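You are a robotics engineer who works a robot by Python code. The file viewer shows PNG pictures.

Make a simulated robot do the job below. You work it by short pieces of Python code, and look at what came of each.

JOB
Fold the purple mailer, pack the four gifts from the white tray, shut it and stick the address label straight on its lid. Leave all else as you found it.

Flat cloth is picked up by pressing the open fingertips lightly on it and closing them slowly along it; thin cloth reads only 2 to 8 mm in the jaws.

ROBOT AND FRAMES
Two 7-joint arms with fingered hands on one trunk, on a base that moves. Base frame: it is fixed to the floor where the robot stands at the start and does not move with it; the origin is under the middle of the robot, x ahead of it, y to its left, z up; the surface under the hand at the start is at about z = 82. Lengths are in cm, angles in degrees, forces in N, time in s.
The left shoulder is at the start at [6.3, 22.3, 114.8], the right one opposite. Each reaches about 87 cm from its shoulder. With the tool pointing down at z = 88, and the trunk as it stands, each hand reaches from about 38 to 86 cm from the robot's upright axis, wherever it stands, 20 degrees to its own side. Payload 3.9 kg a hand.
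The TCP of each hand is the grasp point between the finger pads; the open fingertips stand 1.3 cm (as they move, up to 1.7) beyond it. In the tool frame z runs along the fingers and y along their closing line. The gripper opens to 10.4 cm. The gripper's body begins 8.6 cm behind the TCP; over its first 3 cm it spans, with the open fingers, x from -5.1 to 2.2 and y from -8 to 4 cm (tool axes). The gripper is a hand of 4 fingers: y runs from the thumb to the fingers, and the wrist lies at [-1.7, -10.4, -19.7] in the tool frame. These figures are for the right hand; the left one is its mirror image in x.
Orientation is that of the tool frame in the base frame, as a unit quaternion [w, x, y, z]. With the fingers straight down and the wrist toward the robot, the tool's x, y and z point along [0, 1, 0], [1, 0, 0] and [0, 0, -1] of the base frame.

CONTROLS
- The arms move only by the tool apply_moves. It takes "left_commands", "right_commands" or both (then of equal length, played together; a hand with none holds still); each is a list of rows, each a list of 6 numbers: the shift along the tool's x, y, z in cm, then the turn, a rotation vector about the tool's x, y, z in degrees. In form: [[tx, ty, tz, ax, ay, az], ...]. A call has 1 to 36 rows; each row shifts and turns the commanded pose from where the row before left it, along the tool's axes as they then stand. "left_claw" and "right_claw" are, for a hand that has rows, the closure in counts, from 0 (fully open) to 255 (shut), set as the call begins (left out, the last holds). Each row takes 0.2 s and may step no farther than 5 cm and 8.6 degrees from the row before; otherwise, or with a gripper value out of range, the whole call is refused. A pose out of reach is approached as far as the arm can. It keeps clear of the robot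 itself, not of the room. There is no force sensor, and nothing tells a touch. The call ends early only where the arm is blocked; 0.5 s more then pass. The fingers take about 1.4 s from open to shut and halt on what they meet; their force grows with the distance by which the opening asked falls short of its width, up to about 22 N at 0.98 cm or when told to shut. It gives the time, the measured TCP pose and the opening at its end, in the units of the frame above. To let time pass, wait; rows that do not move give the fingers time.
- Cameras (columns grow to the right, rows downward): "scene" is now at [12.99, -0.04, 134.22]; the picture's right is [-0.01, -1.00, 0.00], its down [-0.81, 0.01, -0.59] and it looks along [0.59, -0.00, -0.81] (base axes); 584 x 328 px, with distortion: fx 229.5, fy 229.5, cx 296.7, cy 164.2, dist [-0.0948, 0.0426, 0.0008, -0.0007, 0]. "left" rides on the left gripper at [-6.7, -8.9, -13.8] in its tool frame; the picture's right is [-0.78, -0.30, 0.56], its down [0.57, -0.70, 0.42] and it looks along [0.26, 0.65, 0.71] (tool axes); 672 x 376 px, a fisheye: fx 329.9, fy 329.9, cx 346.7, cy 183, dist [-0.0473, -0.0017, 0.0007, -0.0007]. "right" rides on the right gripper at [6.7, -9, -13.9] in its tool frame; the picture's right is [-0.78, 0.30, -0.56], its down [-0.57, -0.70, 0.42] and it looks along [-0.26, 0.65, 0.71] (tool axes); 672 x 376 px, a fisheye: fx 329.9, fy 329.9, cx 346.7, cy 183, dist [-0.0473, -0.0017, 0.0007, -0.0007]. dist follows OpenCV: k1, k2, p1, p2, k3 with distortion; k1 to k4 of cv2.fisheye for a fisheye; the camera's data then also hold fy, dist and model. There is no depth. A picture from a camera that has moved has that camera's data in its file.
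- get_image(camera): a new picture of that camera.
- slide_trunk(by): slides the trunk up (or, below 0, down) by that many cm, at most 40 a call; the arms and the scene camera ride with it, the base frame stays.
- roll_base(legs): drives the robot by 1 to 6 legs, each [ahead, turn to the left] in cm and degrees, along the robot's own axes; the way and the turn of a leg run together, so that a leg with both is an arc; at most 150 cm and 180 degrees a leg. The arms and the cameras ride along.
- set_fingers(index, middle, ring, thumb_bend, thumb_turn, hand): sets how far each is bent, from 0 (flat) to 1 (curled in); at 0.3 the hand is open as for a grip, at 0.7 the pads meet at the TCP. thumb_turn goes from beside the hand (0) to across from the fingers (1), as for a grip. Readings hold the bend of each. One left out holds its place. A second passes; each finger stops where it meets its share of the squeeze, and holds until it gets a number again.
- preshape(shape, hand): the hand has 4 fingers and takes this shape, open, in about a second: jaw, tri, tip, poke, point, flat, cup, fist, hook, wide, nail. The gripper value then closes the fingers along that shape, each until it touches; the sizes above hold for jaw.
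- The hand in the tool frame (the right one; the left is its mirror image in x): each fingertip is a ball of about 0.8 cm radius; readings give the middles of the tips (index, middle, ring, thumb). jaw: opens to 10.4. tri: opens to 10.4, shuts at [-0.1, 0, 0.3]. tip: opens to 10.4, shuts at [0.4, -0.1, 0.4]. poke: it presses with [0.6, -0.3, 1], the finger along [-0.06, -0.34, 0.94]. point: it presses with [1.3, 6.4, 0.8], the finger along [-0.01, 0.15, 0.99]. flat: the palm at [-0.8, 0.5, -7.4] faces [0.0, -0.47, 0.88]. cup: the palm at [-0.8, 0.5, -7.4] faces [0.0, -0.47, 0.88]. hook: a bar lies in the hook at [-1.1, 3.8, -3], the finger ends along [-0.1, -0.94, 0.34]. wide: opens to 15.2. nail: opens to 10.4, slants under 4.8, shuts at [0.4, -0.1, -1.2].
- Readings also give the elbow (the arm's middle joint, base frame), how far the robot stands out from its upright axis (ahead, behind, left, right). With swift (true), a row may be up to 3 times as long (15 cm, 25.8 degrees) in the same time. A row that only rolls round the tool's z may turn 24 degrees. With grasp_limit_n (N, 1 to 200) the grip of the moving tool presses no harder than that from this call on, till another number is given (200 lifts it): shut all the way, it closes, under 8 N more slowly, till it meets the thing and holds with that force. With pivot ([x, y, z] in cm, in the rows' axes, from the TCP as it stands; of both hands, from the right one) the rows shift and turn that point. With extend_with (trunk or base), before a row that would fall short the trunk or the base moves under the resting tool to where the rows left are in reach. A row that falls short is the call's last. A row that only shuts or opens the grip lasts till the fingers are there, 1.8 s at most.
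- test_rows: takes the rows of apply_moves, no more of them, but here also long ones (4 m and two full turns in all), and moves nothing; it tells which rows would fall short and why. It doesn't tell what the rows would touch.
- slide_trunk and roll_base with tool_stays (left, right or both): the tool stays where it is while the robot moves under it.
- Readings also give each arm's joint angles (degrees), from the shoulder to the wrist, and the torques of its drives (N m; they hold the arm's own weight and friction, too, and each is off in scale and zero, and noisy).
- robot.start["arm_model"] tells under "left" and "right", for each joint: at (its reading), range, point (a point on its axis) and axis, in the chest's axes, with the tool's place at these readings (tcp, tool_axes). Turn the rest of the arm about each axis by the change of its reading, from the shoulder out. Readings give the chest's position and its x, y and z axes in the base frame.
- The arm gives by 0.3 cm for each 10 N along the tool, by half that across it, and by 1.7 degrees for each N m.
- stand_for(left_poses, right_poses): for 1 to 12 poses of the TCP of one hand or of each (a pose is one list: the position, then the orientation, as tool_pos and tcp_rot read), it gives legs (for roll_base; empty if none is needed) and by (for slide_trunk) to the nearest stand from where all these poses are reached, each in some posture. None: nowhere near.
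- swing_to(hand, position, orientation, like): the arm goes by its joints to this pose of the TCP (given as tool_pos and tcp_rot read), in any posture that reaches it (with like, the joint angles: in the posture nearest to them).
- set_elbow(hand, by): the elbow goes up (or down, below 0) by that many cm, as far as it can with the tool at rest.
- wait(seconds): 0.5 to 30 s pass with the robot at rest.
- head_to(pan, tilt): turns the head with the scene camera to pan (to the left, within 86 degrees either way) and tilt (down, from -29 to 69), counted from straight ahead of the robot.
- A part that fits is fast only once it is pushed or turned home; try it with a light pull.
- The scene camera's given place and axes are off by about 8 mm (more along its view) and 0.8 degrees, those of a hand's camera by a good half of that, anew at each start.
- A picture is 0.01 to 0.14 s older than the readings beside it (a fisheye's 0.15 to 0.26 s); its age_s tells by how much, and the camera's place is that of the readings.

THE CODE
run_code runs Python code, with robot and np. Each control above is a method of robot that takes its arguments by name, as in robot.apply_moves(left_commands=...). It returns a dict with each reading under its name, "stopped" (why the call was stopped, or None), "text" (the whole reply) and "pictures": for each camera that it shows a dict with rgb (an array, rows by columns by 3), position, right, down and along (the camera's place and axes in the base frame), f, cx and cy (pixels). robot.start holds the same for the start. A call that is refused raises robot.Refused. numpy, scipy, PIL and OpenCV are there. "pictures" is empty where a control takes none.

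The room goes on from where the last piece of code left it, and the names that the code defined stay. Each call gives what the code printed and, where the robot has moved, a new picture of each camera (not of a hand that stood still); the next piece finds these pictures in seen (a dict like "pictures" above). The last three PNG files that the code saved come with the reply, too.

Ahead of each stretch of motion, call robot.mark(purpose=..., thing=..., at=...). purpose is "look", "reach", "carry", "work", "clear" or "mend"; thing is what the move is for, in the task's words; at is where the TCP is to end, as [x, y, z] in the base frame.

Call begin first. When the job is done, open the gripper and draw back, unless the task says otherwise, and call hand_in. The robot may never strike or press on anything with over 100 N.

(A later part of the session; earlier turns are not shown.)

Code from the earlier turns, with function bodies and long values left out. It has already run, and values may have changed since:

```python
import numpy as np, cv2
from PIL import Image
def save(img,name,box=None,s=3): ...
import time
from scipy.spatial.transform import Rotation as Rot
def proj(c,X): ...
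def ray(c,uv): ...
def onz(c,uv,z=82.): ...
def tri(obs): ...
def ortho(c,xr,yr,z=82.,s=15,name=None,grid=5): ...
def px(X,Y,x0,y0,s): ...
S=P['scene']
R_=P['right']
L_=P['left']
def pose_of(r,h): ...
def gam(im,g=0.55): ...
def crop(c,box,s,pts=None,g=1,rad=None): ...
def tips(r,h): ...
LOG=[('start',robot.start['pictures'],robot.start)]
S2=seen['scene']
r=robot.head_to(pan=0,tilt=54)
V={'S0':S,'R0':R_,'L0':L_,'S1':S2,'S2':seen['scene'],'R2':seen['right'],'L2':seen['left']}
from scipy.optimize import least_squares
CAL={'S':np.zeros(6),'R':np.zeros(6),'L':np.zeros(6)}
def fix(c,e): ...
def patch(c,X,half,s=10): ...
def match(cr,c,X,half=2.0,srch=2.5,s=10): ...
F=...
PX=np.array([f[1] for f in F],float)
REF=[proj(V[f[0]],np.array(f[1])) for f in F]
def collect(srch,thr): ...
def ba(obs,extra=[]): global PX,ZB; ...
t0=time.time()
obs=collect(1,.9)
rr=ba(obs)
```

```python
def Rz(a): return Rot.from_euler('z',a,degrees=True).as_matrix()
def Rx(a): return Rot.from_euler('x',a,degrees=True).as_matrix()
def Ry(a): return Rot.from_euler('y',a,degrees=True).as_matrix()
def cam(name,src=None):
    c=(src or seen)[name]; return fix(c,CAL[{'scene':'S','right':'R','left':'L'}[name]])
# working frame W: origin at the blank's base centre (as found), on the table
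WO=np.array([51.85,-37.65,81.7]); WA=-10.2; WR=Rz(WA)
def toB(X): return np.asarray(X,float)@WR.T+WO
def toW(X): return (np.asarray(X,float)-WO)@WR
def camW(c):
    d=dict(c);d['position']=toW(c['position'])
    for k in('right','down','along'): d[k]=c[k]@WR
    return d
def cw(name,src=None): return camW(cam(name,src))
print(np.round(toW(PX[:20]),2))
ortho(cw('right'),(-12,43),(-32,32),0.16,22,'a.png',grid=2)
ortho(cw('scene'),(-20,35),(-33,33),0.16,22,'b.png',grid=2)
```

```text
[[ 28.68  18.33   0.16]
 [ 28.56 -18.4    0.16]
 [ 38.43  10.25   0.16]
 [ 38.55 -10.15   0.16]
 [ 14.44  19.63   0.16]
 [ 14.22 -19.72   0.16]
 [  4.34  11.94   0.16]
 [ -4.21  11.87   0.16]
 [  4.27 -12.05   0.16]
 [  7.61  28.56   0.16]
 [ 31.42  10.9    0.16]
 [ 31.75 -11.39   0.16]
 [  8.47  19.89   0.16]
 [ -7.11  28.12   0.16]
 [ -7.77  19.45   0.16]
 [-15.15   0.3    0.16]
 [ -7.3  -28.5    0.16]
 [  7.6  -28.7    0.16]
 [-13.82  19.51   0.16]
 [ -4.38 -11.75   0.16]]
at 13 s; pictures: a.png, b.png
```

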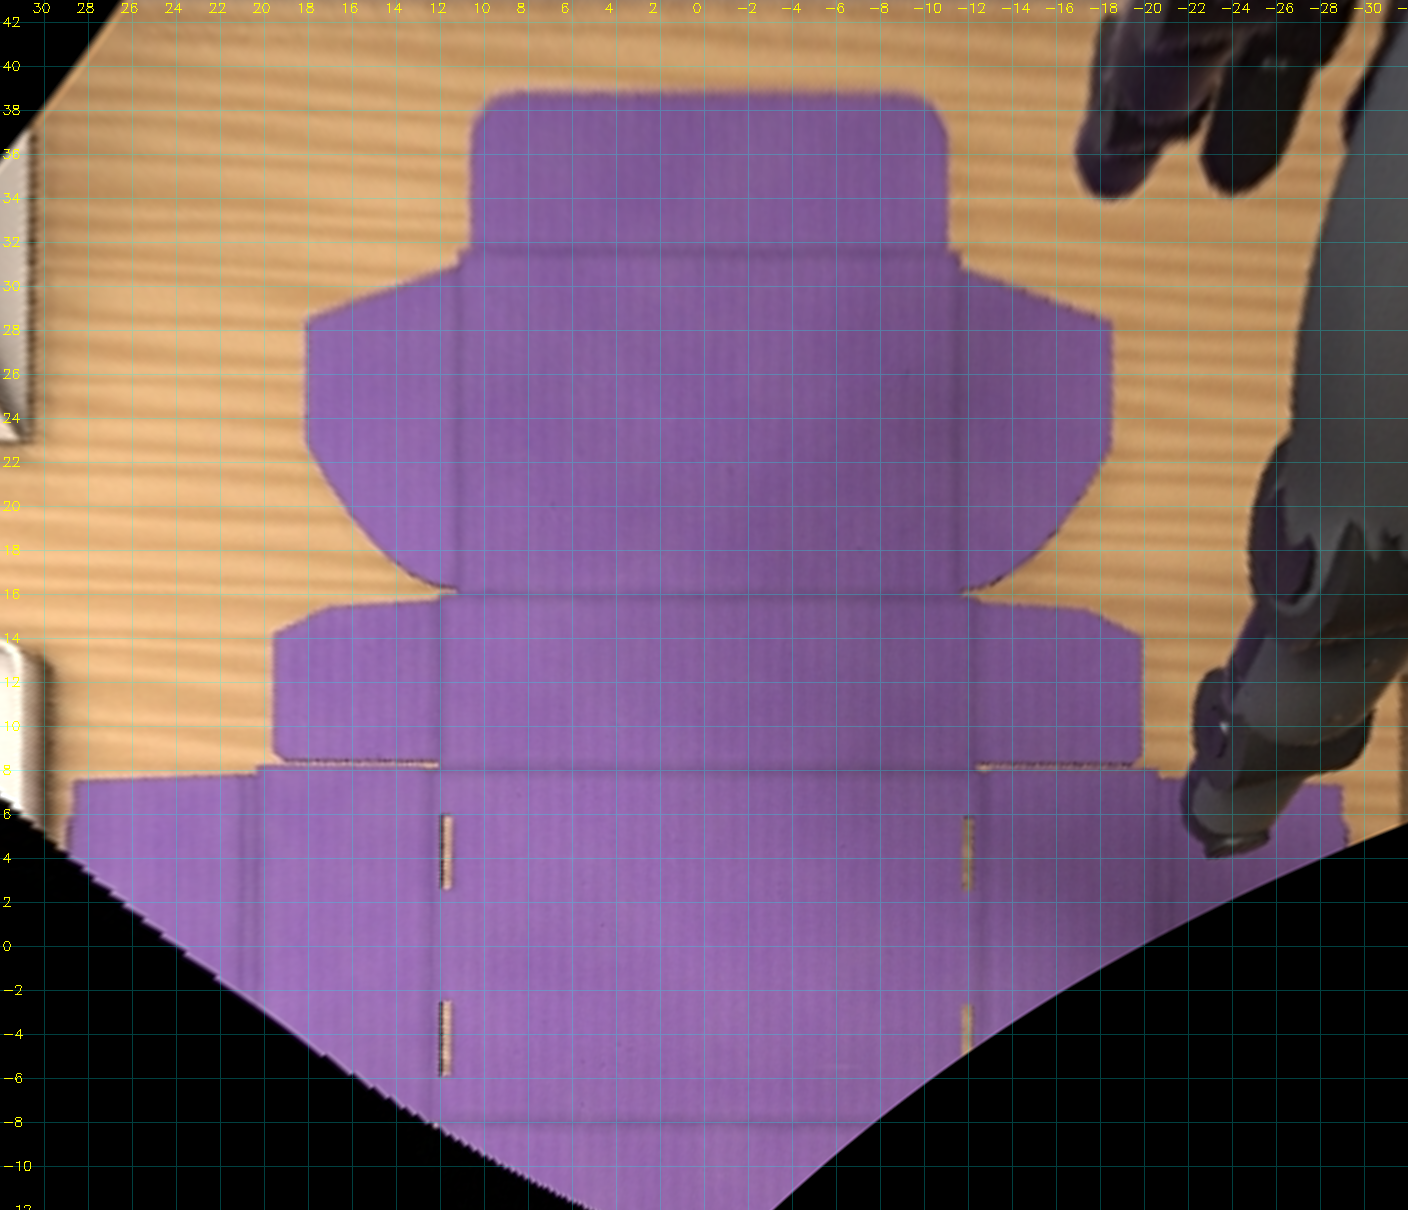

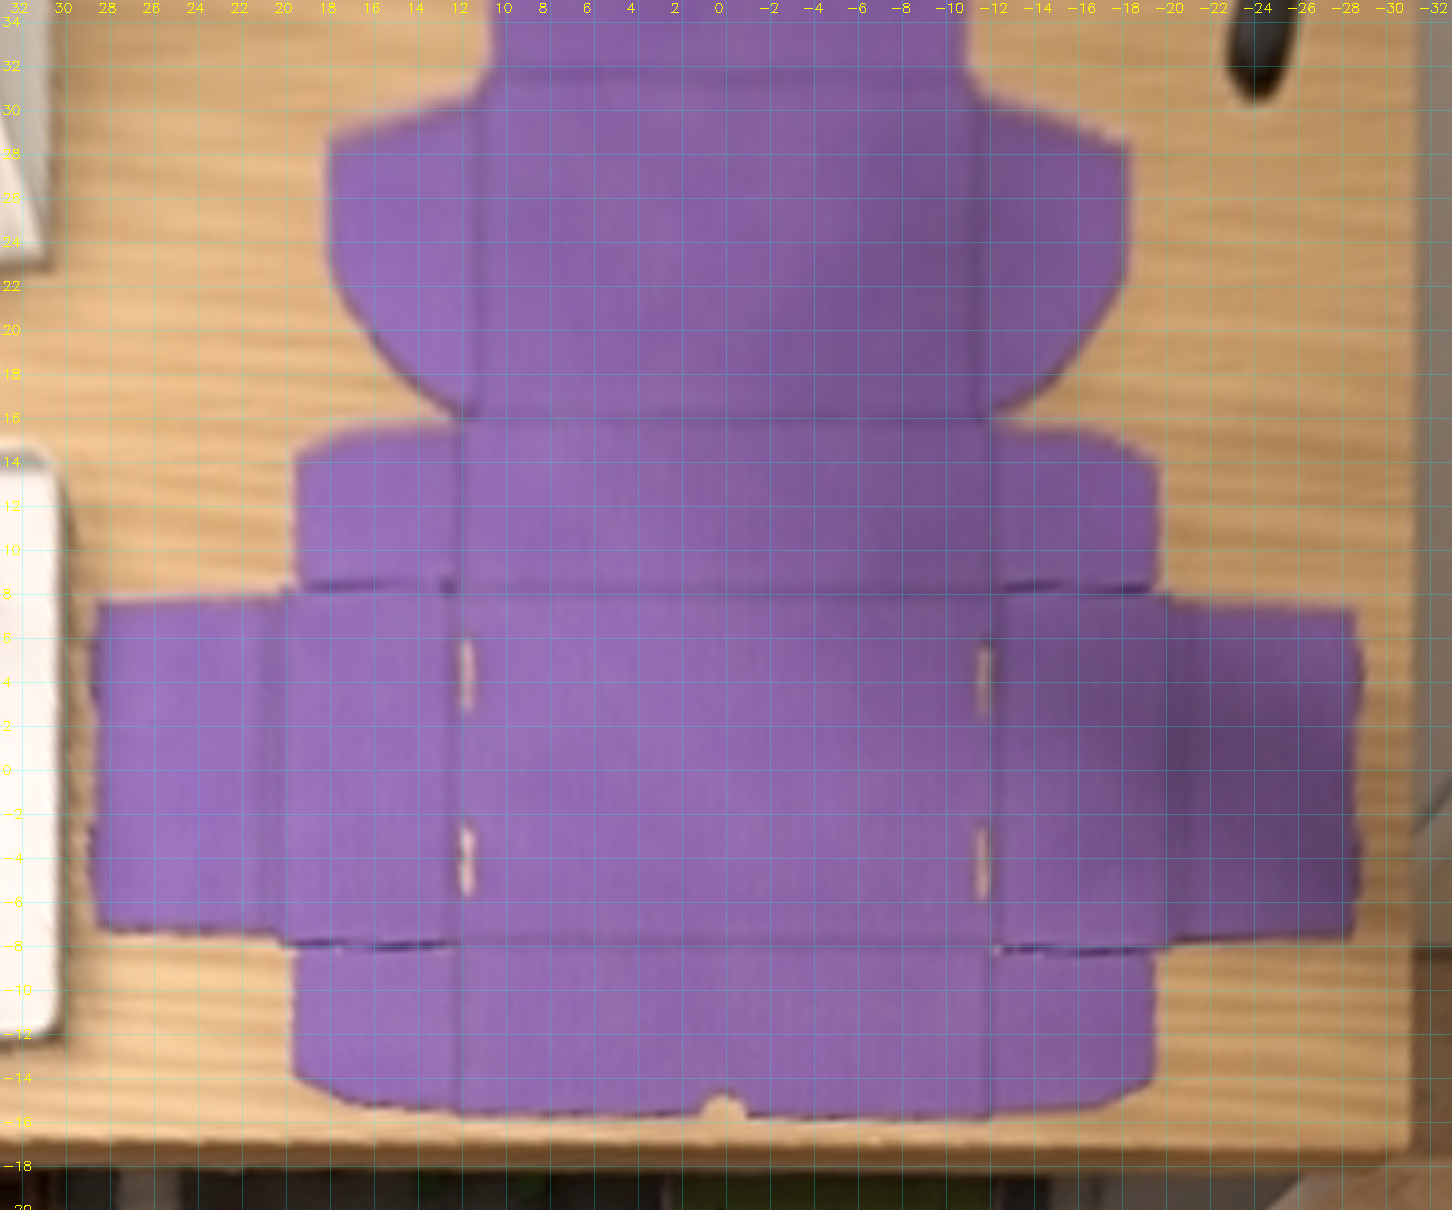

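```python
def plane_img(c,o,a,b,ar,br,s=30,g=.55,grid=2):
    A,B=np.meshgrid(np.arange(ar[0],ar[1],1/s),np.arange(br[0],br[1],1/s))
    Pn=np.asarray(o)+A[...,None]*np.asarray(a)+B[...,None]*np.asarray(b)
    uv=proj(c,Pn).astype(np.float32)
    im=cv2.remap(gam(c['rgb'],g),uv[...,0],uv[...,1],cv2.INTER_CUBIC)
    ov=im.copy()
    for x in np.arange(np.ceil(ar[0]/grid)*grid,ar[1],grid):
        k=int(round((x-ar[0])*s));cv2.line(ov,(k,0),(k,im.shape[0]),(0,255,255),1)
    for y in np.arange(np.ceil(br[0]/grid)*grid,br[1],grid):
        k=int(round((y-br[0])*s));cv2.line(ov,(0,k),(im.shape[1],k),(0,255,255),1)
    im=cv2.addWeighted(im,.7,ov,.3,0)
    for x in np.arange(np.ceil(ar[0]/grid)*grid,ar[1],grid):
        k=int(round((x-ar[0])*s));cv2.putText(im,'%g'%x,(k-10,12),0,.45,(255,255,0),1)
    for y in np.arange(np.ceil(br[0]/grid)*grid,br[1],grid):
        k=int(round((y-br[0])*s));cv2.putText(im,'%g'%y,(2,k+4),0,.45,(255,255,0),1)
    return im
p,R=pose_of(r,'right')
im=plane_img(cam('right'),p+R[:,0]*1.0,R[:,1],R[:,2],(-12,11),(-18,3),45)
Image.fromarray(im).save('a.png')
Image.fromarray(crop(cam('scene'),(340,0,460,105),10,tips(r,'right'),.55,.7)).save('b.png')
Image.fromarray(crop(fix(S2,CAL['S']),(0,20,120,190),7,tips(robot.start,'right'),.55,.7)).save('c.png')
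```

```text
at 13 s; pictures: a.png, b.png, c.png
```

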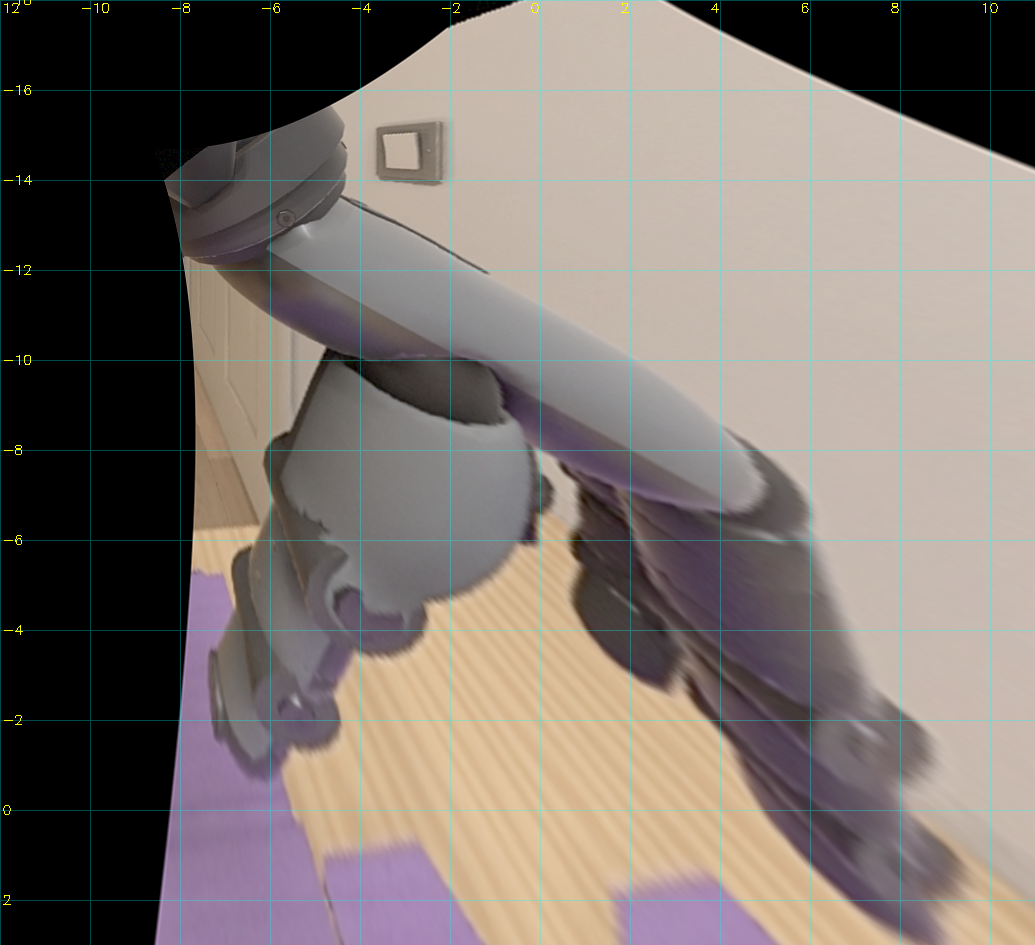

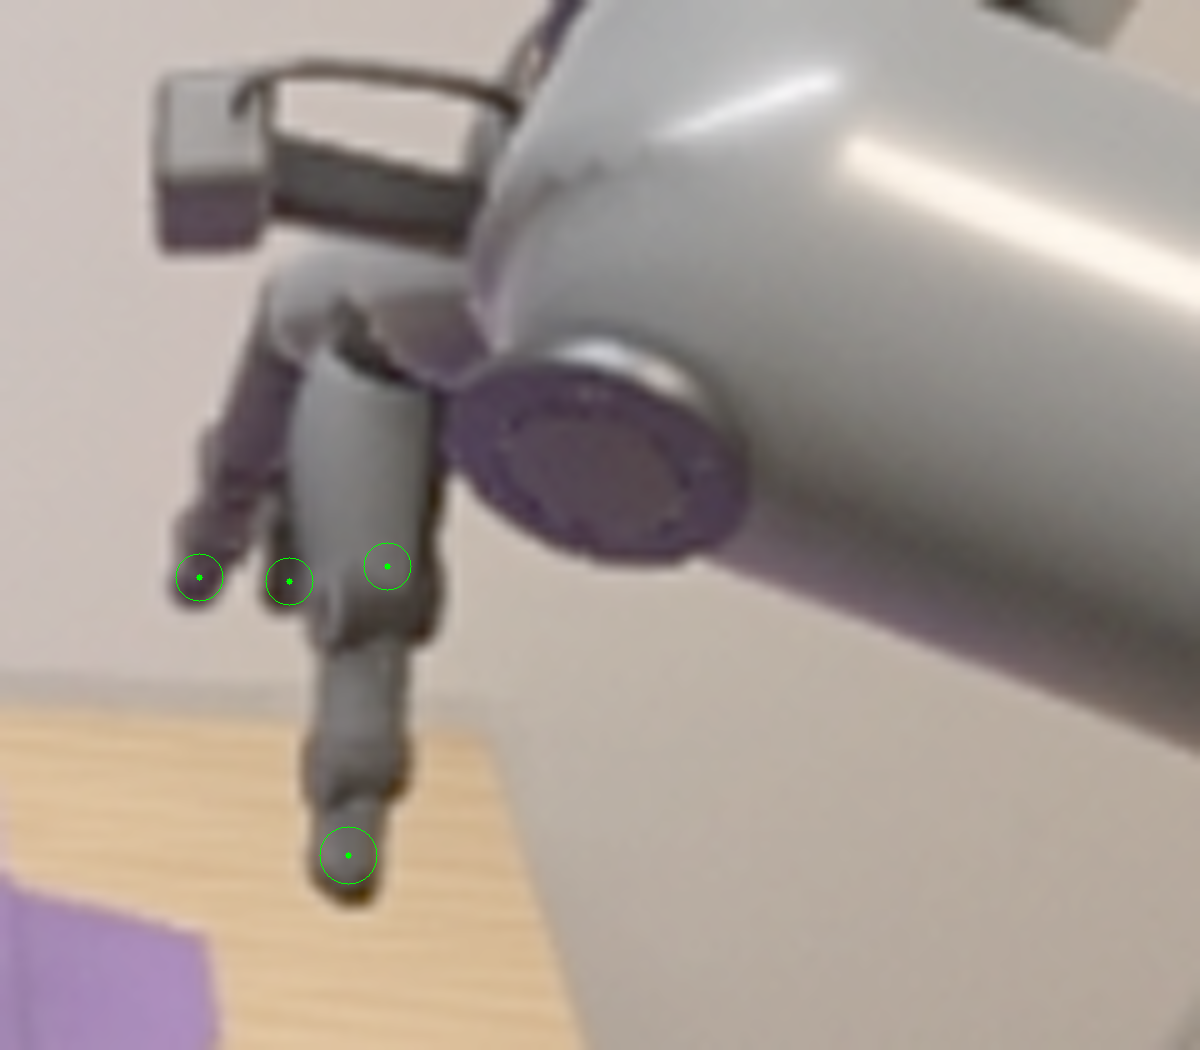

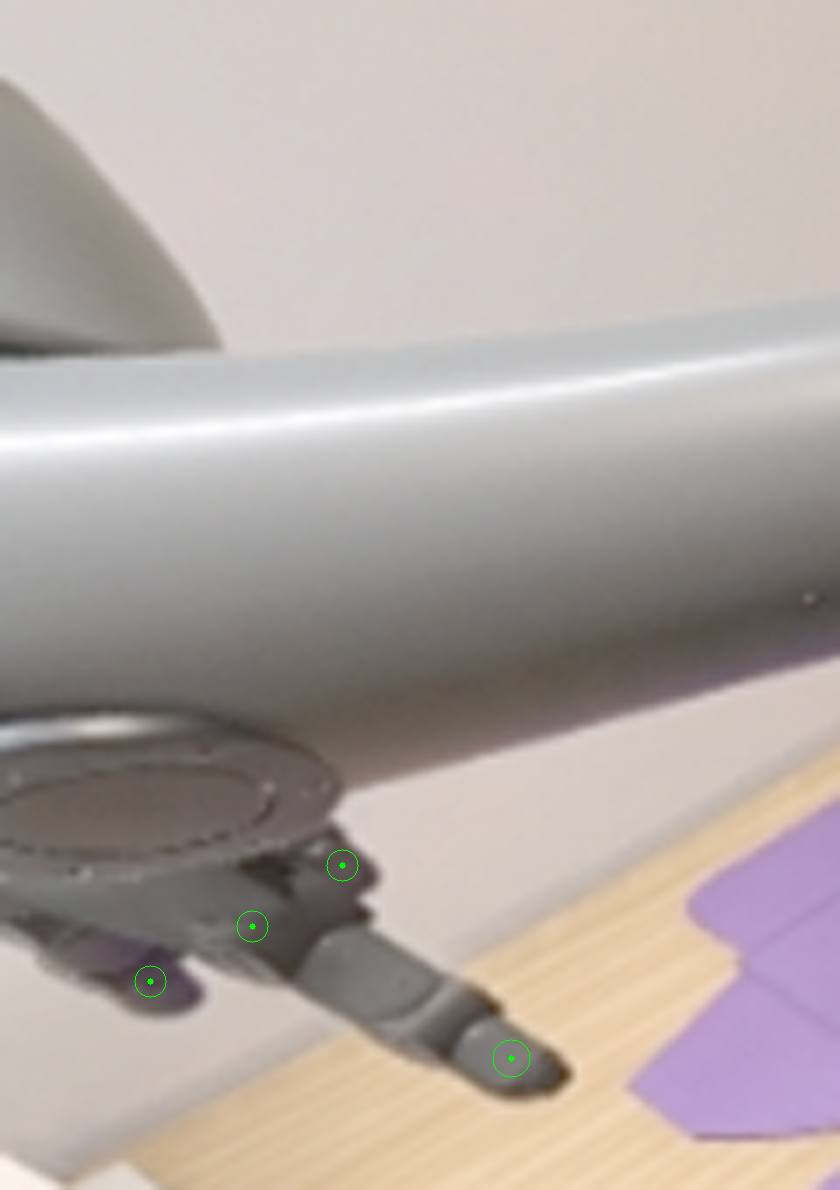

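```python
robot.mark(purpose="reach",thing="purple mailer, front wall",at=list(np.round(toB([-19,-14,-2]),1)))
r=robot.preshape(shape='flat',hand='right')
print(r['right_bend'],r['right_fingertips'],r['right_tool_pos'])
```

```text
[0.01, 0.03, 0.02, 0.35, 0.07] [[1.6, 9.51, -2.31], [-1.06, 10.18, -1.61], [-3.8, 9.51, -2.05], [5.0, 5.11, -4.39]] [56.42, -51.88, 104.55]
at 14 s; pictures: scene, right
```

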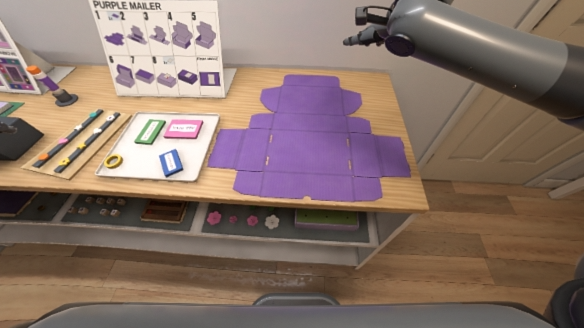

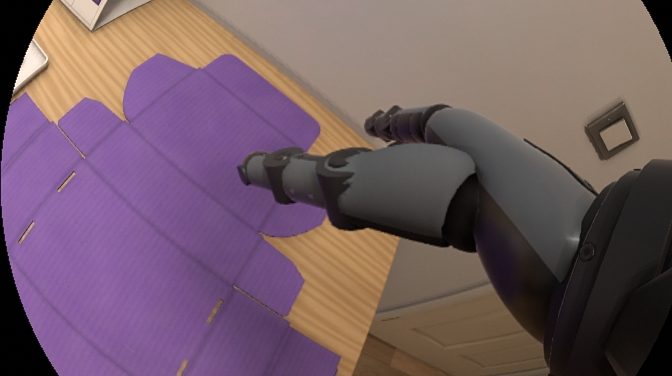

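```python
src=r'''
AM=robot.start['arm_model']
def fk(h,q):
    m=AM[h];R=np.eye(3);t=np.zeros(3);pts=[];axs=[]
    for i in range(7):
        a=np.array(m['axis'][i]);a=a/np.linalg.norm(a);p=np.array(m['point'][i])
        pts.append(R@p+t);axs.append(R@a)
        Ri=Rot.from_rotvec(a*np.radians(q[i]-m['at'][i])).as_matrix()
        t=t+R@(p-Ri@p);R=R@Ri
    return R@np.array(m['tcp'])+t,R@Rot.from_matrix(np.array(m['tool_axes']).T).as_matrix(),np.array(pts),np.array(axs)
def chestW(r,dz=0):
    return toW(r['chest position'])+[0,0,dz],WR.T@np.array(r['chest axes']).T
def ik(h,p,R,q0,ch):
    cp,cR=ch;pc=cR.T@(np.asarray(p)-cp);Rc=cR.T@R;rg=np.array(AM[h]['range']);q0=np.clip(np.array(q0,float),rg[:,0]+1,rg[:,1]-1)
    mid=rg.mean(1);hw=(rg[:,1]-rg[:,0])/2
    def f(q):
        a,b,_,_=fk(h,q)
        return np.r_[a-pc,Rot.from_matrix(Rc.T@b).as_rotvec()*30,(q-q0)*.001,((q-mid)/hw)**5*.15]
    s=least_squares(f,q0,bounds=(rg[:,0],rg[:,1]),max_nfev=40)
    pts=fk(h,s.x)[2]@cR.T+cp
    return s.x,np.linalg.norm(s.fun[:6]),pts
R0=np.array([[0,1,0],[1,0,0],[0,0,-1.]]).T
def ori(yaw=0,tilt=0,roll=0):
    # yaw about Z; tilt>0 swings the fingers forward/up; roll about the forward axis (right-handed)
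    return Rz(yaw)@Rx(roll)@Ry(-tilt)@R0
def mx(h,v):
    v=np.array(v,float)
    if h=='left': v[...,0]*=-1
    return v
def at(pt,R,off): return (np.asarray(pt,float)-R@np.asarray(off,float),R)
def poseW(r,h):
    p,R=pose_of(r,h);return toW(p),WR.T@R
def tipsW(r,h): return toW(tips(r,h))
def chain(a,b,ra,rb,n):
    return [np.r_[np.array(a)*(1-t)+np.array(b)*t,ra*(1-t)+rb*t] for t in np.linspace(0,1,n)]
def arcchain(M,T,L,side,r0,r1,n=9):
    M=np.array(M,float);T=np.array(T,float);d=T-M;c=np.linalg.norm(d)
    nrm=np.array([0,d[2],-d[1]])*side;nrm/=np.linalg.norm(nrm)
    sag=np.sqrt(max(3*c*(L-c)/8,0))
    return [np.r_[M+d*t+nrm*sag*4*t*(1-t),r0*(1-t)+r1*t] for t in np.linspace(0,1,n)]
def hand_spheres(h,tp):
    tp=mx(h,tp);o=[];names=[]
    for k,(x,L,nm) in enumerate([(1.2,8.6,'index'),(-1.1,8.9,'middle'),(-3.6,8.6,'ring')]):
        c=arcchain([x,2.3+(.4 if k==1 else 0),-6.6],tp[k],L,1,1.1,.75);o+=c;names+=[nm]*(len(c)-1)+[nm+'tip']
    c=arcchain([.3,-2.6,-9.0],tp[3],max(10.2,np.linalg.norm(tp[3]-[.3,-2.6,-9])),-1,1.9,.75,10);o+=c;names+=['thumb']*9+['thumbtip']
    for x in(1.0,-1.4,-3.8):
        c=chain([x,2.0,-7.6],[x*.6-.7,-5,-12.5],1.3,1.9,6);o+=c;names+=['palm']*6
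    c=chain([-1.7,-6.8,-14.8],[-1.7,-10.4,-19.7],3.3,4.2,3);o+=c;names+=['wrist']*3
    c=chain([2,-9,-16],[7.1,-9.8,-14.8],1.2,1.9,4);o+=c;names+=['cam']*4
    o=np.array(o);o[:,:3]=mx(h,o[:,:3]);return o,names
def hand_world(h,pose,tp):
    o,n=hand_spheres(h,tp);o=o.copy();o[:,:3]=o[:,:3]@pose[1].T+pose[0];return o,n
def T4(R=np.eye(3),t=(0,0,0)):
    M=np.eye(4);M[:3,:3]=R;M[:3,3]=t;return M
def panels(b):
    g=lambda k:b.get(k,0.)
    B=T4(Rz(g('yaw')),[g('x'),g('y'),.1+g('z')])@T4(Ry(g('pitch'))@Rx(g('roll')));o={}
    def add(n,M,pl): o[n]=(M,np.array(pl,float))
    add('base',B,[(-8,-12.4),(8,-12.4),(8,12.4),(-8,12.4)])
    Fm=B@T4(Ry(g('F')),[-8,0,0]);add('F',Fm,[(0,-12.1),(0,12.1),(-7.8,12.1),(-7.8,-12.1)])
    Km=B@T4(Ry(-g('K')),[8,0,0]);add('K',Km,[(0,-12.1),(0,12.1),(7.9,12.1),(7.9,-12.1)])
    Lm=Km@T4(Ry(-g('lid')),[7.9,0,0]);add('lid',Lm,[(0,-11.4),(0,11.4),(15.6,11.4),(15.6,-11.4)])
    add('tuck',Lm@T4(Ry(-g('tuck')),[15.6,0,0]),[(0,-10.8),(0,10.8),(5.8,10.8),(6.9,10.3),(7.3,9.2),(7.3,-9.2),(6.9,-10.3),(5.8,-10.8)])
    for s,n in((1,'l'),(-1,'r')):
        ear=[(.35,0),(7.7,0),(7.4,5),(6.1,7.6),(.8,7.6),(.35,7.1)]
        add('eF'+n,Fm@T4(Rx(s*g('eF'+n)),[0,s*12.1,0]),[(-a,s*c) for a,c in ear])
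        add('eK'+n,Km@T4(Rx(s*g('eK'+n)),[0,s*12.1,0]),[(a,s*c) for a,c in ear])
        add('d'+n,Lm@T4(Rx(s*g('d'+n)),[0,s*11.4,0]),[(a,s*c) for a,c in[(.2,0),(.9,1.7),(2.7,3.8),(4.8,5.5),(7,6.9),(12.5,6.9),(15,0)]])
        Om=B@T4(Rx(s*g('o'+n)),[0,s*12.4,0]);add('o'+n,Om,[(-8.1,0),(8.1,0),(8.1,s*7.9),(-8.1,s*7.9)])
        Sm=Om@T4(Rx(s*g('i'+n)/2),[0,s*7.9,0]);Im=Sm@T4(Rx(s*g('i'+n)/2),[0,s*.65,0])
        add('i'+n,Im,[(-7.75,0),(7.75,0),(7.4,s*7.7),(-7.4,s*7.7)])
    return o
def pverts(pn): M,pl=pn;return np.c_[pl,np.zeros(len(pl))]@M[:3,:3].T+M[:3,3]
def pdist(pn,X):
    M,pl=pn;q=(X-M[:3,3])@M[:3,:3];c=(pl*100).astype(np.float32)
    d2=np.array([max(0,-cv2.pointPolygonTest(c,(float(a[0]*100),float(a[1]*100)),True))/100 for a in q])
    return np.hypot(d2,q[:,2])-.08
def tabledist(X):
    return np.linalg.norm(np.maximum(np.c_[-16.8-X[:,0],-31.1-X[:,1],X[:,2]],0),axis=1)+np.minimum(np.max(np.c_[-16.8-X[:,0],-31.1-X[:,1],X[:,2]],1),0)
def clear(h,pose,tp,b,thr=1.0,other=None):
    o,n=hand_world(h,pose,tp);out=[]
    for k,pn in panels(b).items():
        d=pdist(pn,o[:,:3])-o[:,3];i=d.argmin()
        if d[i]<thr: out.append('%s-%s %.1f'%(k,n[i],d[i]))
    d=tabledist(o[:,:3])-o[:,3];i=d.argmin()
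    if d[i]<thr: out.append('table-%s %.1f'%(n[i],d[i]))
    if other is not None:
        o2,n2=other;D=np.linalg.norm(o[:,None,:3]-o2[None,:,:3],axis=2)-o[:,None,3]-o2[None,:,3];i,j=np.unravel_index(D.argmin(),D.shape)
        if D[i,j]<thr+2: out.append('HAND %s-%s %.1f'%(n[i],n2[j],D[i,j]))
    return out
def overlay(c,b=None,hands=(),box=None,s=3,g=.8,pts=()):
    H,W_=c['rgb'].shape[:2];box=box or (0,0,W_,H);im=crop(c,box,s,g=g)
    P2=lambda X:np.round((proj(c,X)-box[:2]+.5)*s-.5).astype(np.int32)
    if b is not None:
        for k,pn in panels(b).items():
            v=pverts(pn);v=np.concatenate([np.linspace(v[i],v[(i+1)%len(v)],8) for i in range(len(v))])
            if ((v-c['position'])@c['along']).min()>0: cv2.polylines(im,[P2(v)],True,(0,255,0),1)
    for o,n in hands:
        for q in o:
            cv2.circle(im,tuple(map(int,P2(q[:3]))),int(q[3]/np.linalg.norm(q[:3]-c['position'])*c['f']*s),(0,200,255),1)
    for X in pts: cv2.drawMarker(im,tuple(map(int,P2(np.array(X,float)))),(255,0,0),cv2.MARKER_CROSS,12,1)
    return im
def put(im,name): Image.fromarray(im).save(name)
from scipy.interpolate import PchipInterpolator
def dense(wps,n=400,u=None):
    # wps: list of (p,R); smooth curve through them
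    P_=np.array([w[0] for w in wps]);Q=np.array([Rot.from_matrix(w[1]).as_quat() for w in wps])
    for i in range(1,len(Q)):
        if Q[i]@Q[i-1]<0:Q[i]*=-1
    t=np.linspace(0,1,n)
    p=PchipInterpolator(u,P_)(t);q=PchipInterpolator(u,Q)(t);q/=np.linalg.norm(q,axis=1)[:,None]
    return p,Rot.from_quat(q)
def seglen(wps,v,w):
    return np.array([max(np.linalg.norm(b[0]-a[0])/v,np.degrees(Rot.from_matrix(a[1].T@b[1]).magnitude())/w) for a,b in zip(wps[:-1],wps[1:])])
def plan(paths,v=3.5,w=6.5,nmin=2):
    # paths: {hand:[poses]} equal counts; v (cm/row) may be a list per segment
    paths={h:[CMD[h]]+list(p) for h,p in paths.items()}
    k=len(next(iter(paths.values())))-1;v=np.broadcast_to(np.array(v,float),(k,))
    L=np.max([[seglen(p[i:i+2],v[i],w)[0] for i in range(k)] for p in paths.values()],0);L=np.maximum(L,.3)
    u=np.r_[0,np.cumsum(L)]/L.sum();n=max(nmin,int(np.ceil(L.sum()+1)))
    while True:
        sp=np.ones(n)
        if n>3: sp[0]=sp[-1]=.5
        t=np.cumsum(sp)/sp.sum();out={};ok=True
        for h,p in paths.items():
            pp,rr=dense(p,2001,u);idx=np.round(t*2000).astype(int)
            out[h]=[(pp[i],rr[i].as_matrix()) for i in idx]
            ok&=seglen([CMD[h]]+out[h],4.9,8.4).max()<=1
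        if ok: return out
        n+=1
def rows_of(h,poses,start=None):
    a=start or CMD[h];o=[]
    for b in poses:
        o.append([float(x) for x in np.r_[a[1].T@(b[0]-a[0]),np.degrees(Rot.from_matrix(a[1].T@b[1]).as_rotvec())]]);a=b
    return o
def err(r,h):
    p,R=poseW(r,h);return np.round(p-CMD[h][0],2),np.round(np.degrees(Rot.from_matrix(R@CMD[h][1].T).as_rotvec()),1)
def report(r,hs=('left','right')):
    for h in hs:
        print(h,'tcp',np.round(poseW(r,h)[0],2),'err',*err(r,h),'w',r[h+'_gripper_width'],'bend',r[h+'_bend'])
        print('   tips',np.round(tipsW(r,h),2).tolist());print('   q',r[h+'_joint angles'],'tq',r[h+'_joint torques'],'elb',np.round(toW(r[h+'_elbow']),0))
def test(pl):
    n=len(next(iter(pl.values())));step=int(np.ceil(n/36));kw={}
    for h,p in pl.items(): kw[h+'_commands']=rows_of(h,p[::-1][::step][::-1])
    t=robot.test_rows(**kw);print(n,'rows:',t['text'][:700]);return t
def run(pl,quiet=False,**kw):
    global r
    n=len(next(iter(pl.values())));k=int(np.ceil(n/36));sz=int(np.ceil(n/k))
    for i in range(0,n,sz):
        a={h+'_commands':rows_of(h,p[i:i+sz]) for h,p in pl.items()}
        r=robot.apply_moves(**a,**kw)
        for h,p in pl.items(): CMD[h]=p[i:i+sz][-1]
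        if r['stopped']:
            print('STOPPED',r['stopped'],r['text'][:500]);report(r,pl.keys())
            for h in pl: CMD[h]=poseW(r,h)
            raise RuntimeError('stopped')
    if not quiet: report(r,pl.keys())
    return r
def go(left=None,right=None,v=3.5,w=6.5,nmin=2,quiet=False,**kw):
    return run(plan({h:p for h,p in(('left',left),('right',right)) if p is not None},v,w,nmin),quiet,**kw)
def mark(purpose,thing,p): robot.mark(purpose=purpose,thing=thing,at=[float(x) for x in np.round(toB(p),1)])
def sh(pose,d): return (pose[0]+np.asarray(d,float),pose[1])
def snap(names=('scene','left','right')):
    return {n:camW(fix(robot.get_image(camera=n)['pictures'][n],CAL[n[0].upper()])) for n in names}
'''
open('lib.py','w').write(src);exec(src)
WO=WO+WR@[0,-.1,0]
CMD={h:poseW(r,h) for h in('left','right')}
print(chestW(r)[0],CMD['left'][0],CMD['right'][0])
FLAT=np.array(r['right_fingertips']);JAW=np.array(robot.start['right_fingertips'])
put(overlay(cw('scene'),{},[hand_world('right',CMD['right'],FLAT)],(190,0,470,220),5),'a.png')
put(overlay(cw('right'),{},[hand_world('right',CMD['right'],FLAT)],None,2),'b.png')
```

```text
[-54.34143359   0.8487956   32.98      ] [-19.01123573  63.06858039  20.11      ] [  7.01768978 -13.09582624  22.85      ]
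at 14 s; pictures: a.png, b.png
```

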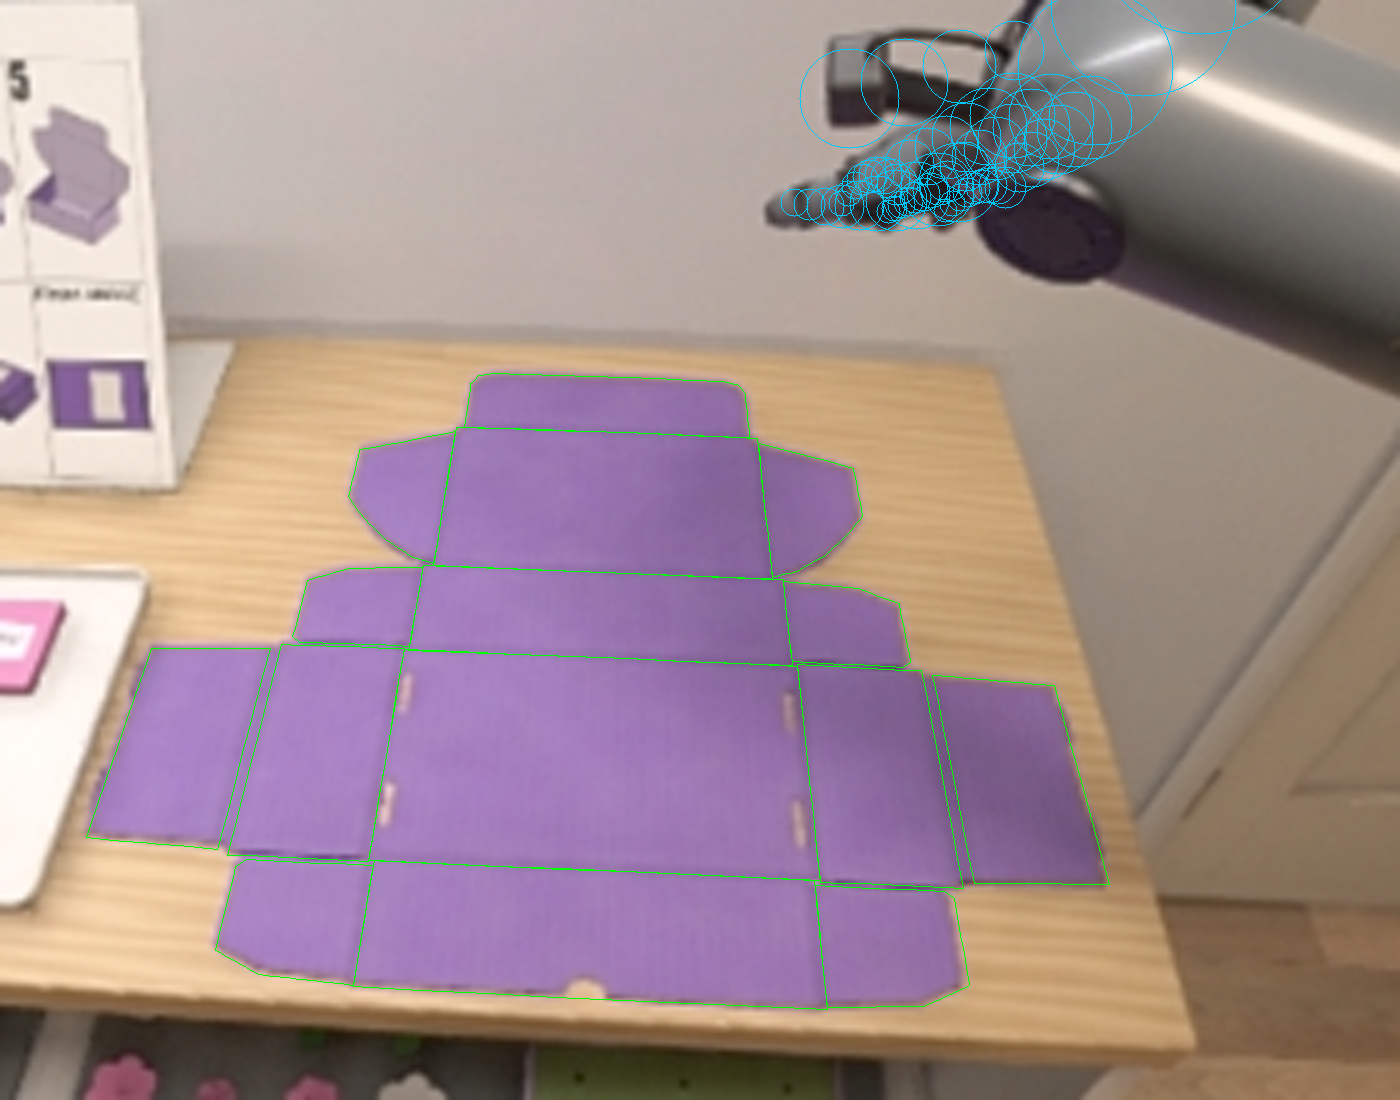

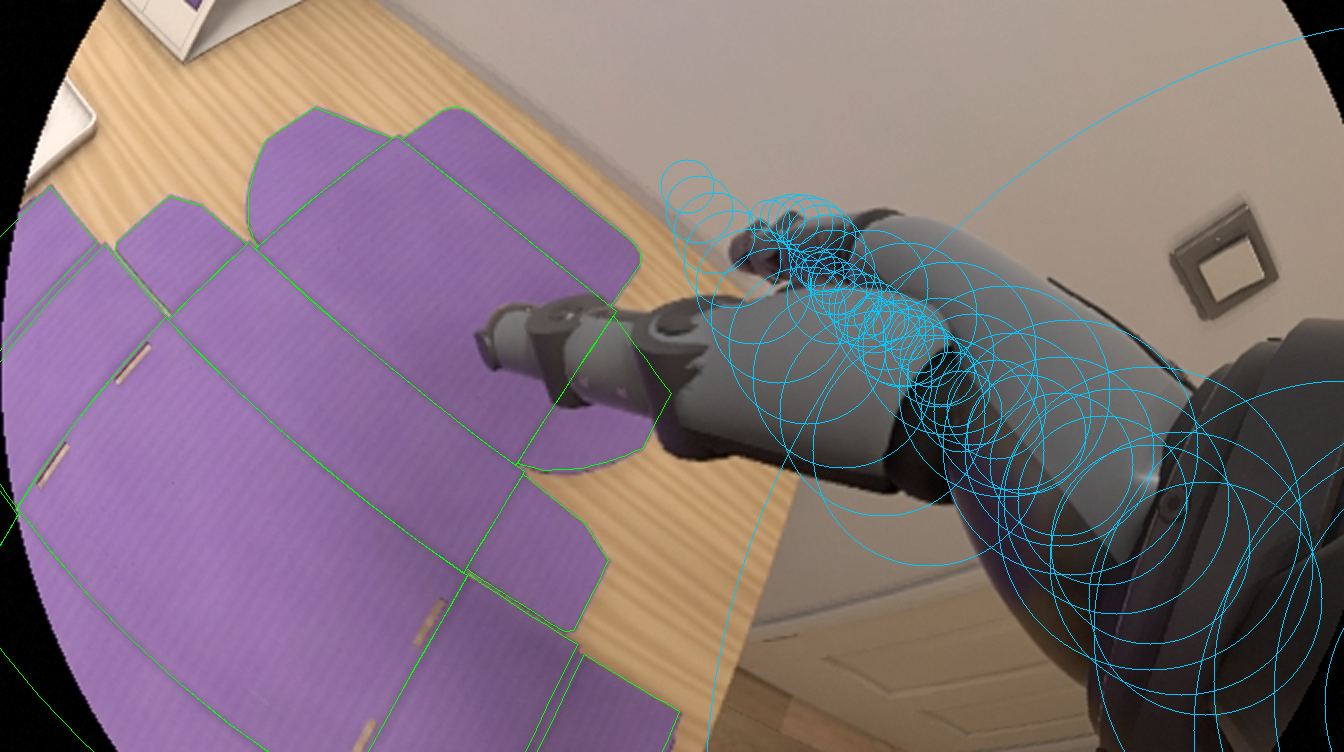

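```python
g=robot.get_image(camera='right');print(g.keys());print(g['text'][:1500])
c=cw('right',g['pictures'])
ft=np.array(g.get('right_fingertips',FLAT))
put(overlay(c,{},[hand_world('right',CMD['right'],ft)],None,2),'b.png')
```

```text
dict_keys(['stopped', 'text', 'taken', 'pictures'])
taken
at 14 s; pictures: b.png
```

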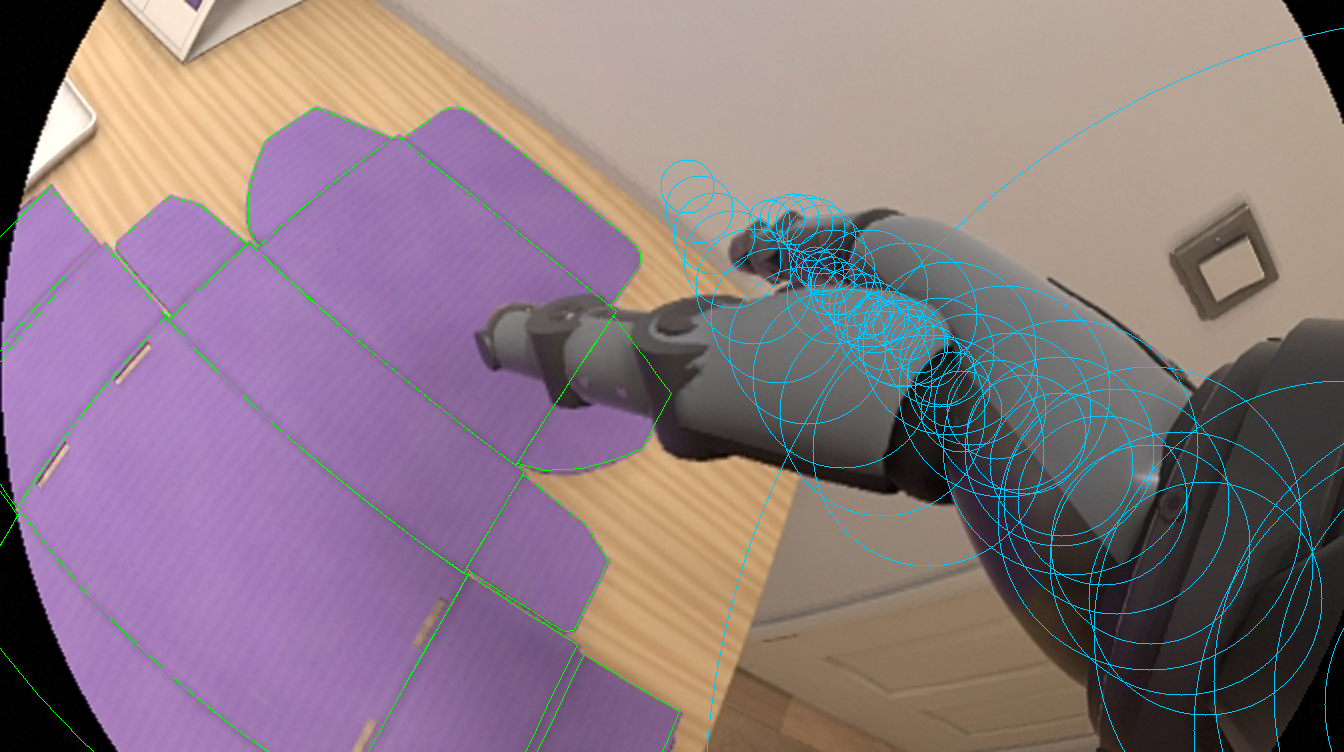

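```python
X,e=tri([(cw('scene'),np.array([347.8,42.])),(c,np.array([254.,170.]))]);p,R=CMD['right'];print(R.T@(X-p),e)
FLAT[3]=R.T@(X-p)
HALF=np.array([[1,3.6,.8],[-1.1,3.6,.85],[-3.3,3.6,.45],[0,-3.7,.6]])
for dz in(0,10):
    ch=chestW(r,dz);print('trunk',dz)
    for nm,h,pose in[('hold','left',(np.array([0,6,1.7]),ori(-60))),('hold2','left',(np.array([-11.5,-10,1.7]),ori(-60))),
       ('fw0','right',at([-19,-4,-2.5],ori(65,10),FLAT[2])),('fw1','right',at([-11.5,-4,6.5],ori(65,10),FLAT[2])),
       ('lid0','right',at([12,-32.5,-2],ori(70,10),FLAT[1])),('lid1','right',at([-7,-24,15],ori(80,10),FLAT[1])),
       ('sr','right',at([-11.5,-40,-2],ori(90,0),FLAT[1])),('sr2','right',(np.array([-11.5,-28,4]),ori(90,0))),('sl','left',(np.array([-11.5,-4,4]),ori(-90,0)))]:
        q,e,pts=ik(h,*pose,[30,45,0,100,70,-60,30],ch);print(nm,np.round(q),round(e,2),'elb',np.round(pts[3]),'wr',np.round(pts[5]))
Lh=hand_world('left',(np.array([-4.5,6,1.7]),ori(-60)),mx('left',HALF))
for a in(0,20,45,70,90,110,125):
    b=dict(x=-4.5,F=a);t=np.radians(a);pt=np.array([-12.5,-5,.1])+6.3*np.array([-np.cos(t),0,np.sin(t)])+.85*np.array([-np.sin(t),0,-np.cos(t)])
    print(a,np.round(pt,1),clear('right',at(pt,ori(65,10),FLAT[2]),FLAT,b,1,Lh),clear('left',(np.array([-4.5,6,1.7]),ori(-60)),mx('left',HALF),b))
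for a in(90,100,110,120):print(a,clear('left',(np.array([0,6,1.7]),ori(-60)),mx('left',HALF),dict(K=a,F=90)))
```

```text
[ 6.86536039 -4.96407712 -8.63697821] [array([1.9, 0.7]), array([ -9.7, -14.7])]
trunk 0
hold [ 36.  38. -43. 109.  57. -67.  -5.] 0.0 elb [-30.  39.  16.] wr [-4. 16. 21.]
hold2 [ 39.  23. -62. 116.  34. -71.  22.] 0.0 elb [-28.  31.  13.] wr [-15.  -0.  21.]
fw0 [  2.  90. -69. 139. -19. -10.  55.] 0.0 elb [-43. -50.  30.] wr [-31. -24.  11.]
fw1 [ -17.  -23.   -4.  144.   24. -111.  -61.] 1.11 elb [-51. -10.   7.] wr [-22. -24.  20.]
lid0 [ 39.  47.  -7.  39.  91. -86. -91.] 0.0 elb [-26. -38.  21.] wr [  5. -55.  12.]
lid1 [ -8.  64.  22. 113. 113. -89. -59.] 0.0 elb [-45. -48.  21.] wr [-10. -47.  29.]
sr [ -4.  71.   3.  81. 108. -91. -99.] 0.0 elb [-43. -48.  23.] wr [-11. -61.  16.]
sr2 [ -6.  68.   4. 121. 102. -81. -61.] 0.01 elb [-44. -48.  22.] wr [-10. -38.  24.]
sl [ 42.  33. -52. 119.  67. -72. -17.] 0.0 elb [-28.  36.  16.] wr [-10.   6.  24.]
trunk 10
hold [ 28.  30. -44.  98.  50. -59. -15.] 0.0 elb [-33.  36.  21.] wr [-4. 16. 21.]
hold2 [ 27.  18. -64. 105.  25. -61.  13.] 0.0 elb [-33.  30.  19.] wr [-15.  -0.  21.]
fw0 [-19.  64. -50. 129.  28. -18. -10.] 0.0 elb [-51. -46.  29.] wr [-31. -24.  11.]
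fw1 [-17.  62. -31. 138.  50. -38. -19.] 0.0 elb [-49. -46.  28.] wr [-23. -24.  20.]
lid0 [  43.   40.  -10.   21.   90.  -78. -105.] 2.59 elb [-23. -35.  30.] wr [  2. -53.  14.]
lid1 [ -9.  58.  13. 108. 104. -84. -68.] 0.0 elb [-46. -46.  28.] wr [-10. -47.  29.]
sr [   4.   60.   -6.   66.   99.  -88. -109.] 0.0 elb [-40. -46.  29.] wr [-11. -61.  16.]
sr2 [ -4.  65. -10. 113.  96. -72. -69.] 0.0 elb [-43. -47.  30.] wr [-10. -38.  24.]
sl [ 33.  29. -57. 109.  60. -65. -26.] 0.0 elb [-31.  35.  22.] wr [-10.   6.  24.]
0 [-18.8  -5.   -0.8] ['F-ring -0.6'] ['base-middletip -0.1', 'table-middletip 0.1']
20 [-18.7  -5.    1.5] ['F-ring -0.9'] ['base-middletip -0.1', 'table-middletip 0.1']
45 [-17.6  -5.    4. ] ['F-ring -0.3'] ['base-middletip -0.1', 'table-middletip 0.1']
70 [-15.5  -5.    5.7] ['F-ringtip 0.0'] ['base-middletip -0.1', 'table-middletip 0.1']
90 [-13.4  -5.    6.4] ['F-ringtip 0.0'] ['base-middletip -0.1', 'table-middletip 0.1']
110 [-11.1  -5.    6.3] ['F-ringtip 0.0'] ['base-middletip -0.1', 'table-middletip 0.1']
125 [-9.6 -5.   5.7] ['F-ringtip 0.0'] ['base-middletip -0.1', 'F-thumb -0.3', 'table-middletip 0.1']
90 ['base-middletip -0.1', 'table-middletip 0.1']
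100 ['base-middletip -0.1', 'K-ring 0.6', 'lid-palm 0.7', 'table-middletip 0.1']
110 ['base-middletip -0.1', 'K-ring -0.6', 'lid-palm -1.0', 'dl-wrist -0.1', 'table-middletip 0.1']
120 ['base-middletip -0.1', 'K-ring -0.8', 'lid-wrist -2.0', 'tuck-wrist 0.1', 'dl-wrist -3.8', 'table-middletip 0.1']
at 14 s; pictures: none, as the robot has not moved
```

```python
mark('reach','purple mailer',[0,6,4])
r=robot.slide_trunk(by=8)
CMD={h:poseW(r,h) for h in('left','right')}
report(r);print(r['right_fingertips'],r['chest position'])
FLAT=np.array(r['right_fingertips'])
pl=plan({'left':[(np.array([-7,30,17.]),ori(-45)),(np.array([0,6,4.5]),ori(-80))],
         'right':[at([-13,-12,17],ori(40,5),FLAT[2]),at([-24,-7,3.5],ori(68,10),FLAT[2])]})
test(pl)
```

```text
left tcp [-18.94  63.01  28.3 ] err [0. 0. 0.] [0. 0. 0.] w 10.37 bend [0.3, 0.3, 0.3, 0.3, 0.98]
   tips [[-12.96, 62.2, 27.94], [-12.98, 64.47, 27.88], [-13.08, 66.81, 28.27], [-24.91, 62.74, 28.19]]
   q [-18.4, 59.5, 51.7, 110.6, 75.5, -90.3, -7.8] tq [5.02, 15.49, 8.1, 2.51, -0.47, 0.5, 0.1] elb [-55.  49.  29.]
right tcp [  6.9  -13.15  30.7 ] err [0. 0. 0.] [0. 0. 0.] w 0.0 bend [0.0, 0.0, 0.0, 0.7, 0.01]
   tips [[16.4, -11.0, 33.1], [17.28, -13.71, 32.3], [16.74, -16.54, 33.04], [12.26, -8.84, 35.51]]
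   q [65.6, 70.0, -51.6, 118.3, 61.5, -80.2, 62.6] tq [16.15, 7.57, 12.04, -0.48, -1.13, 0.46, 0.06] elb [-25. -42.  42.]
[[1.65, 9.59, -2.4], [-1.1, 10.33, -1.6], [-3.9, 9.65, -2.34], [4.02, 5.57, -4.81]] [-1.58, -27.25, 122.65]
20 rows: right hand would fall short: row 6, 7, 8, 9, 10, 11, 12, 13, 14, 15, 16, 17, 18, 19, 20 (row 6: the arm would meet the robot's body; short by 2.2 cm and 2.0 degrees; another posture of the arm reaches the last pose; with extend_with the robot looks for a place from which the rows are in reach)
left fingertips at the last pose, as now bent (base frame): [[51.5, -37.8, 85.9], [53.8, -37.9, 85.8], [56.2, -38.0, 86.2], [52.8, -25.9, 86.1]]
right fingertips at the last pose, as now bent (base frame): [[22.3, -37.5, 85.4], [25.1, -38.3, 84.8], [27.1, -40.4, 85.5], [17.9, -39.9, 87.0]]
at 15 s; pictures: scene, right, left
```

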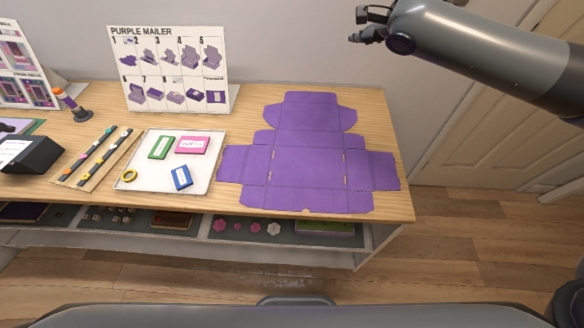

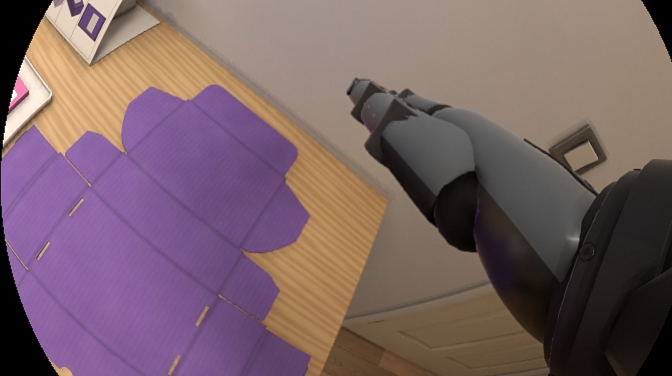

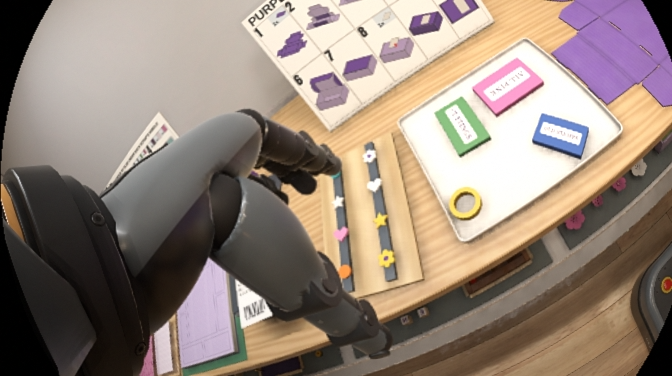

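```python
pl=plan({'left':[(np.array([-10,40,21.]),ori(-30)),(np.array([-3,16,11.]),ori(-65)),(np.array([0,6,4.5]),ori(-80))],
         'right':[at([3,-18,15],ori(40,5),FLAT[2]),at([-14,-14,7],ori(66,10),FLAT[2]),at([-23,-9,2.5],ori(72,10),FLAT[2])]})
test(pl)
for a,b_ in zip(pl['right'],pl['left']):
    x=clear('right',a,FLAT,{},2,hand_world('left',b_,mx('left',HALF)))
    if x:print(x)
```

```text
20 rows: every row is in reach
left fingertips at the last pose, as now bent (base frame): [[51.5, -37.8, 85.9], [53.8, -37.9, 85.8], [56.2, -37.9, 86.2], [52.8, -25.9, 86.0]]
right fingertips at the last pose, as now bent (base frame): [[22.7, -40.0, 84.5], [25.6, -40.6, 83.8], [27.7, -42.5, 84.5], [18.5, -42.7, 86.1]]
at 15 s; pictures: scene
```

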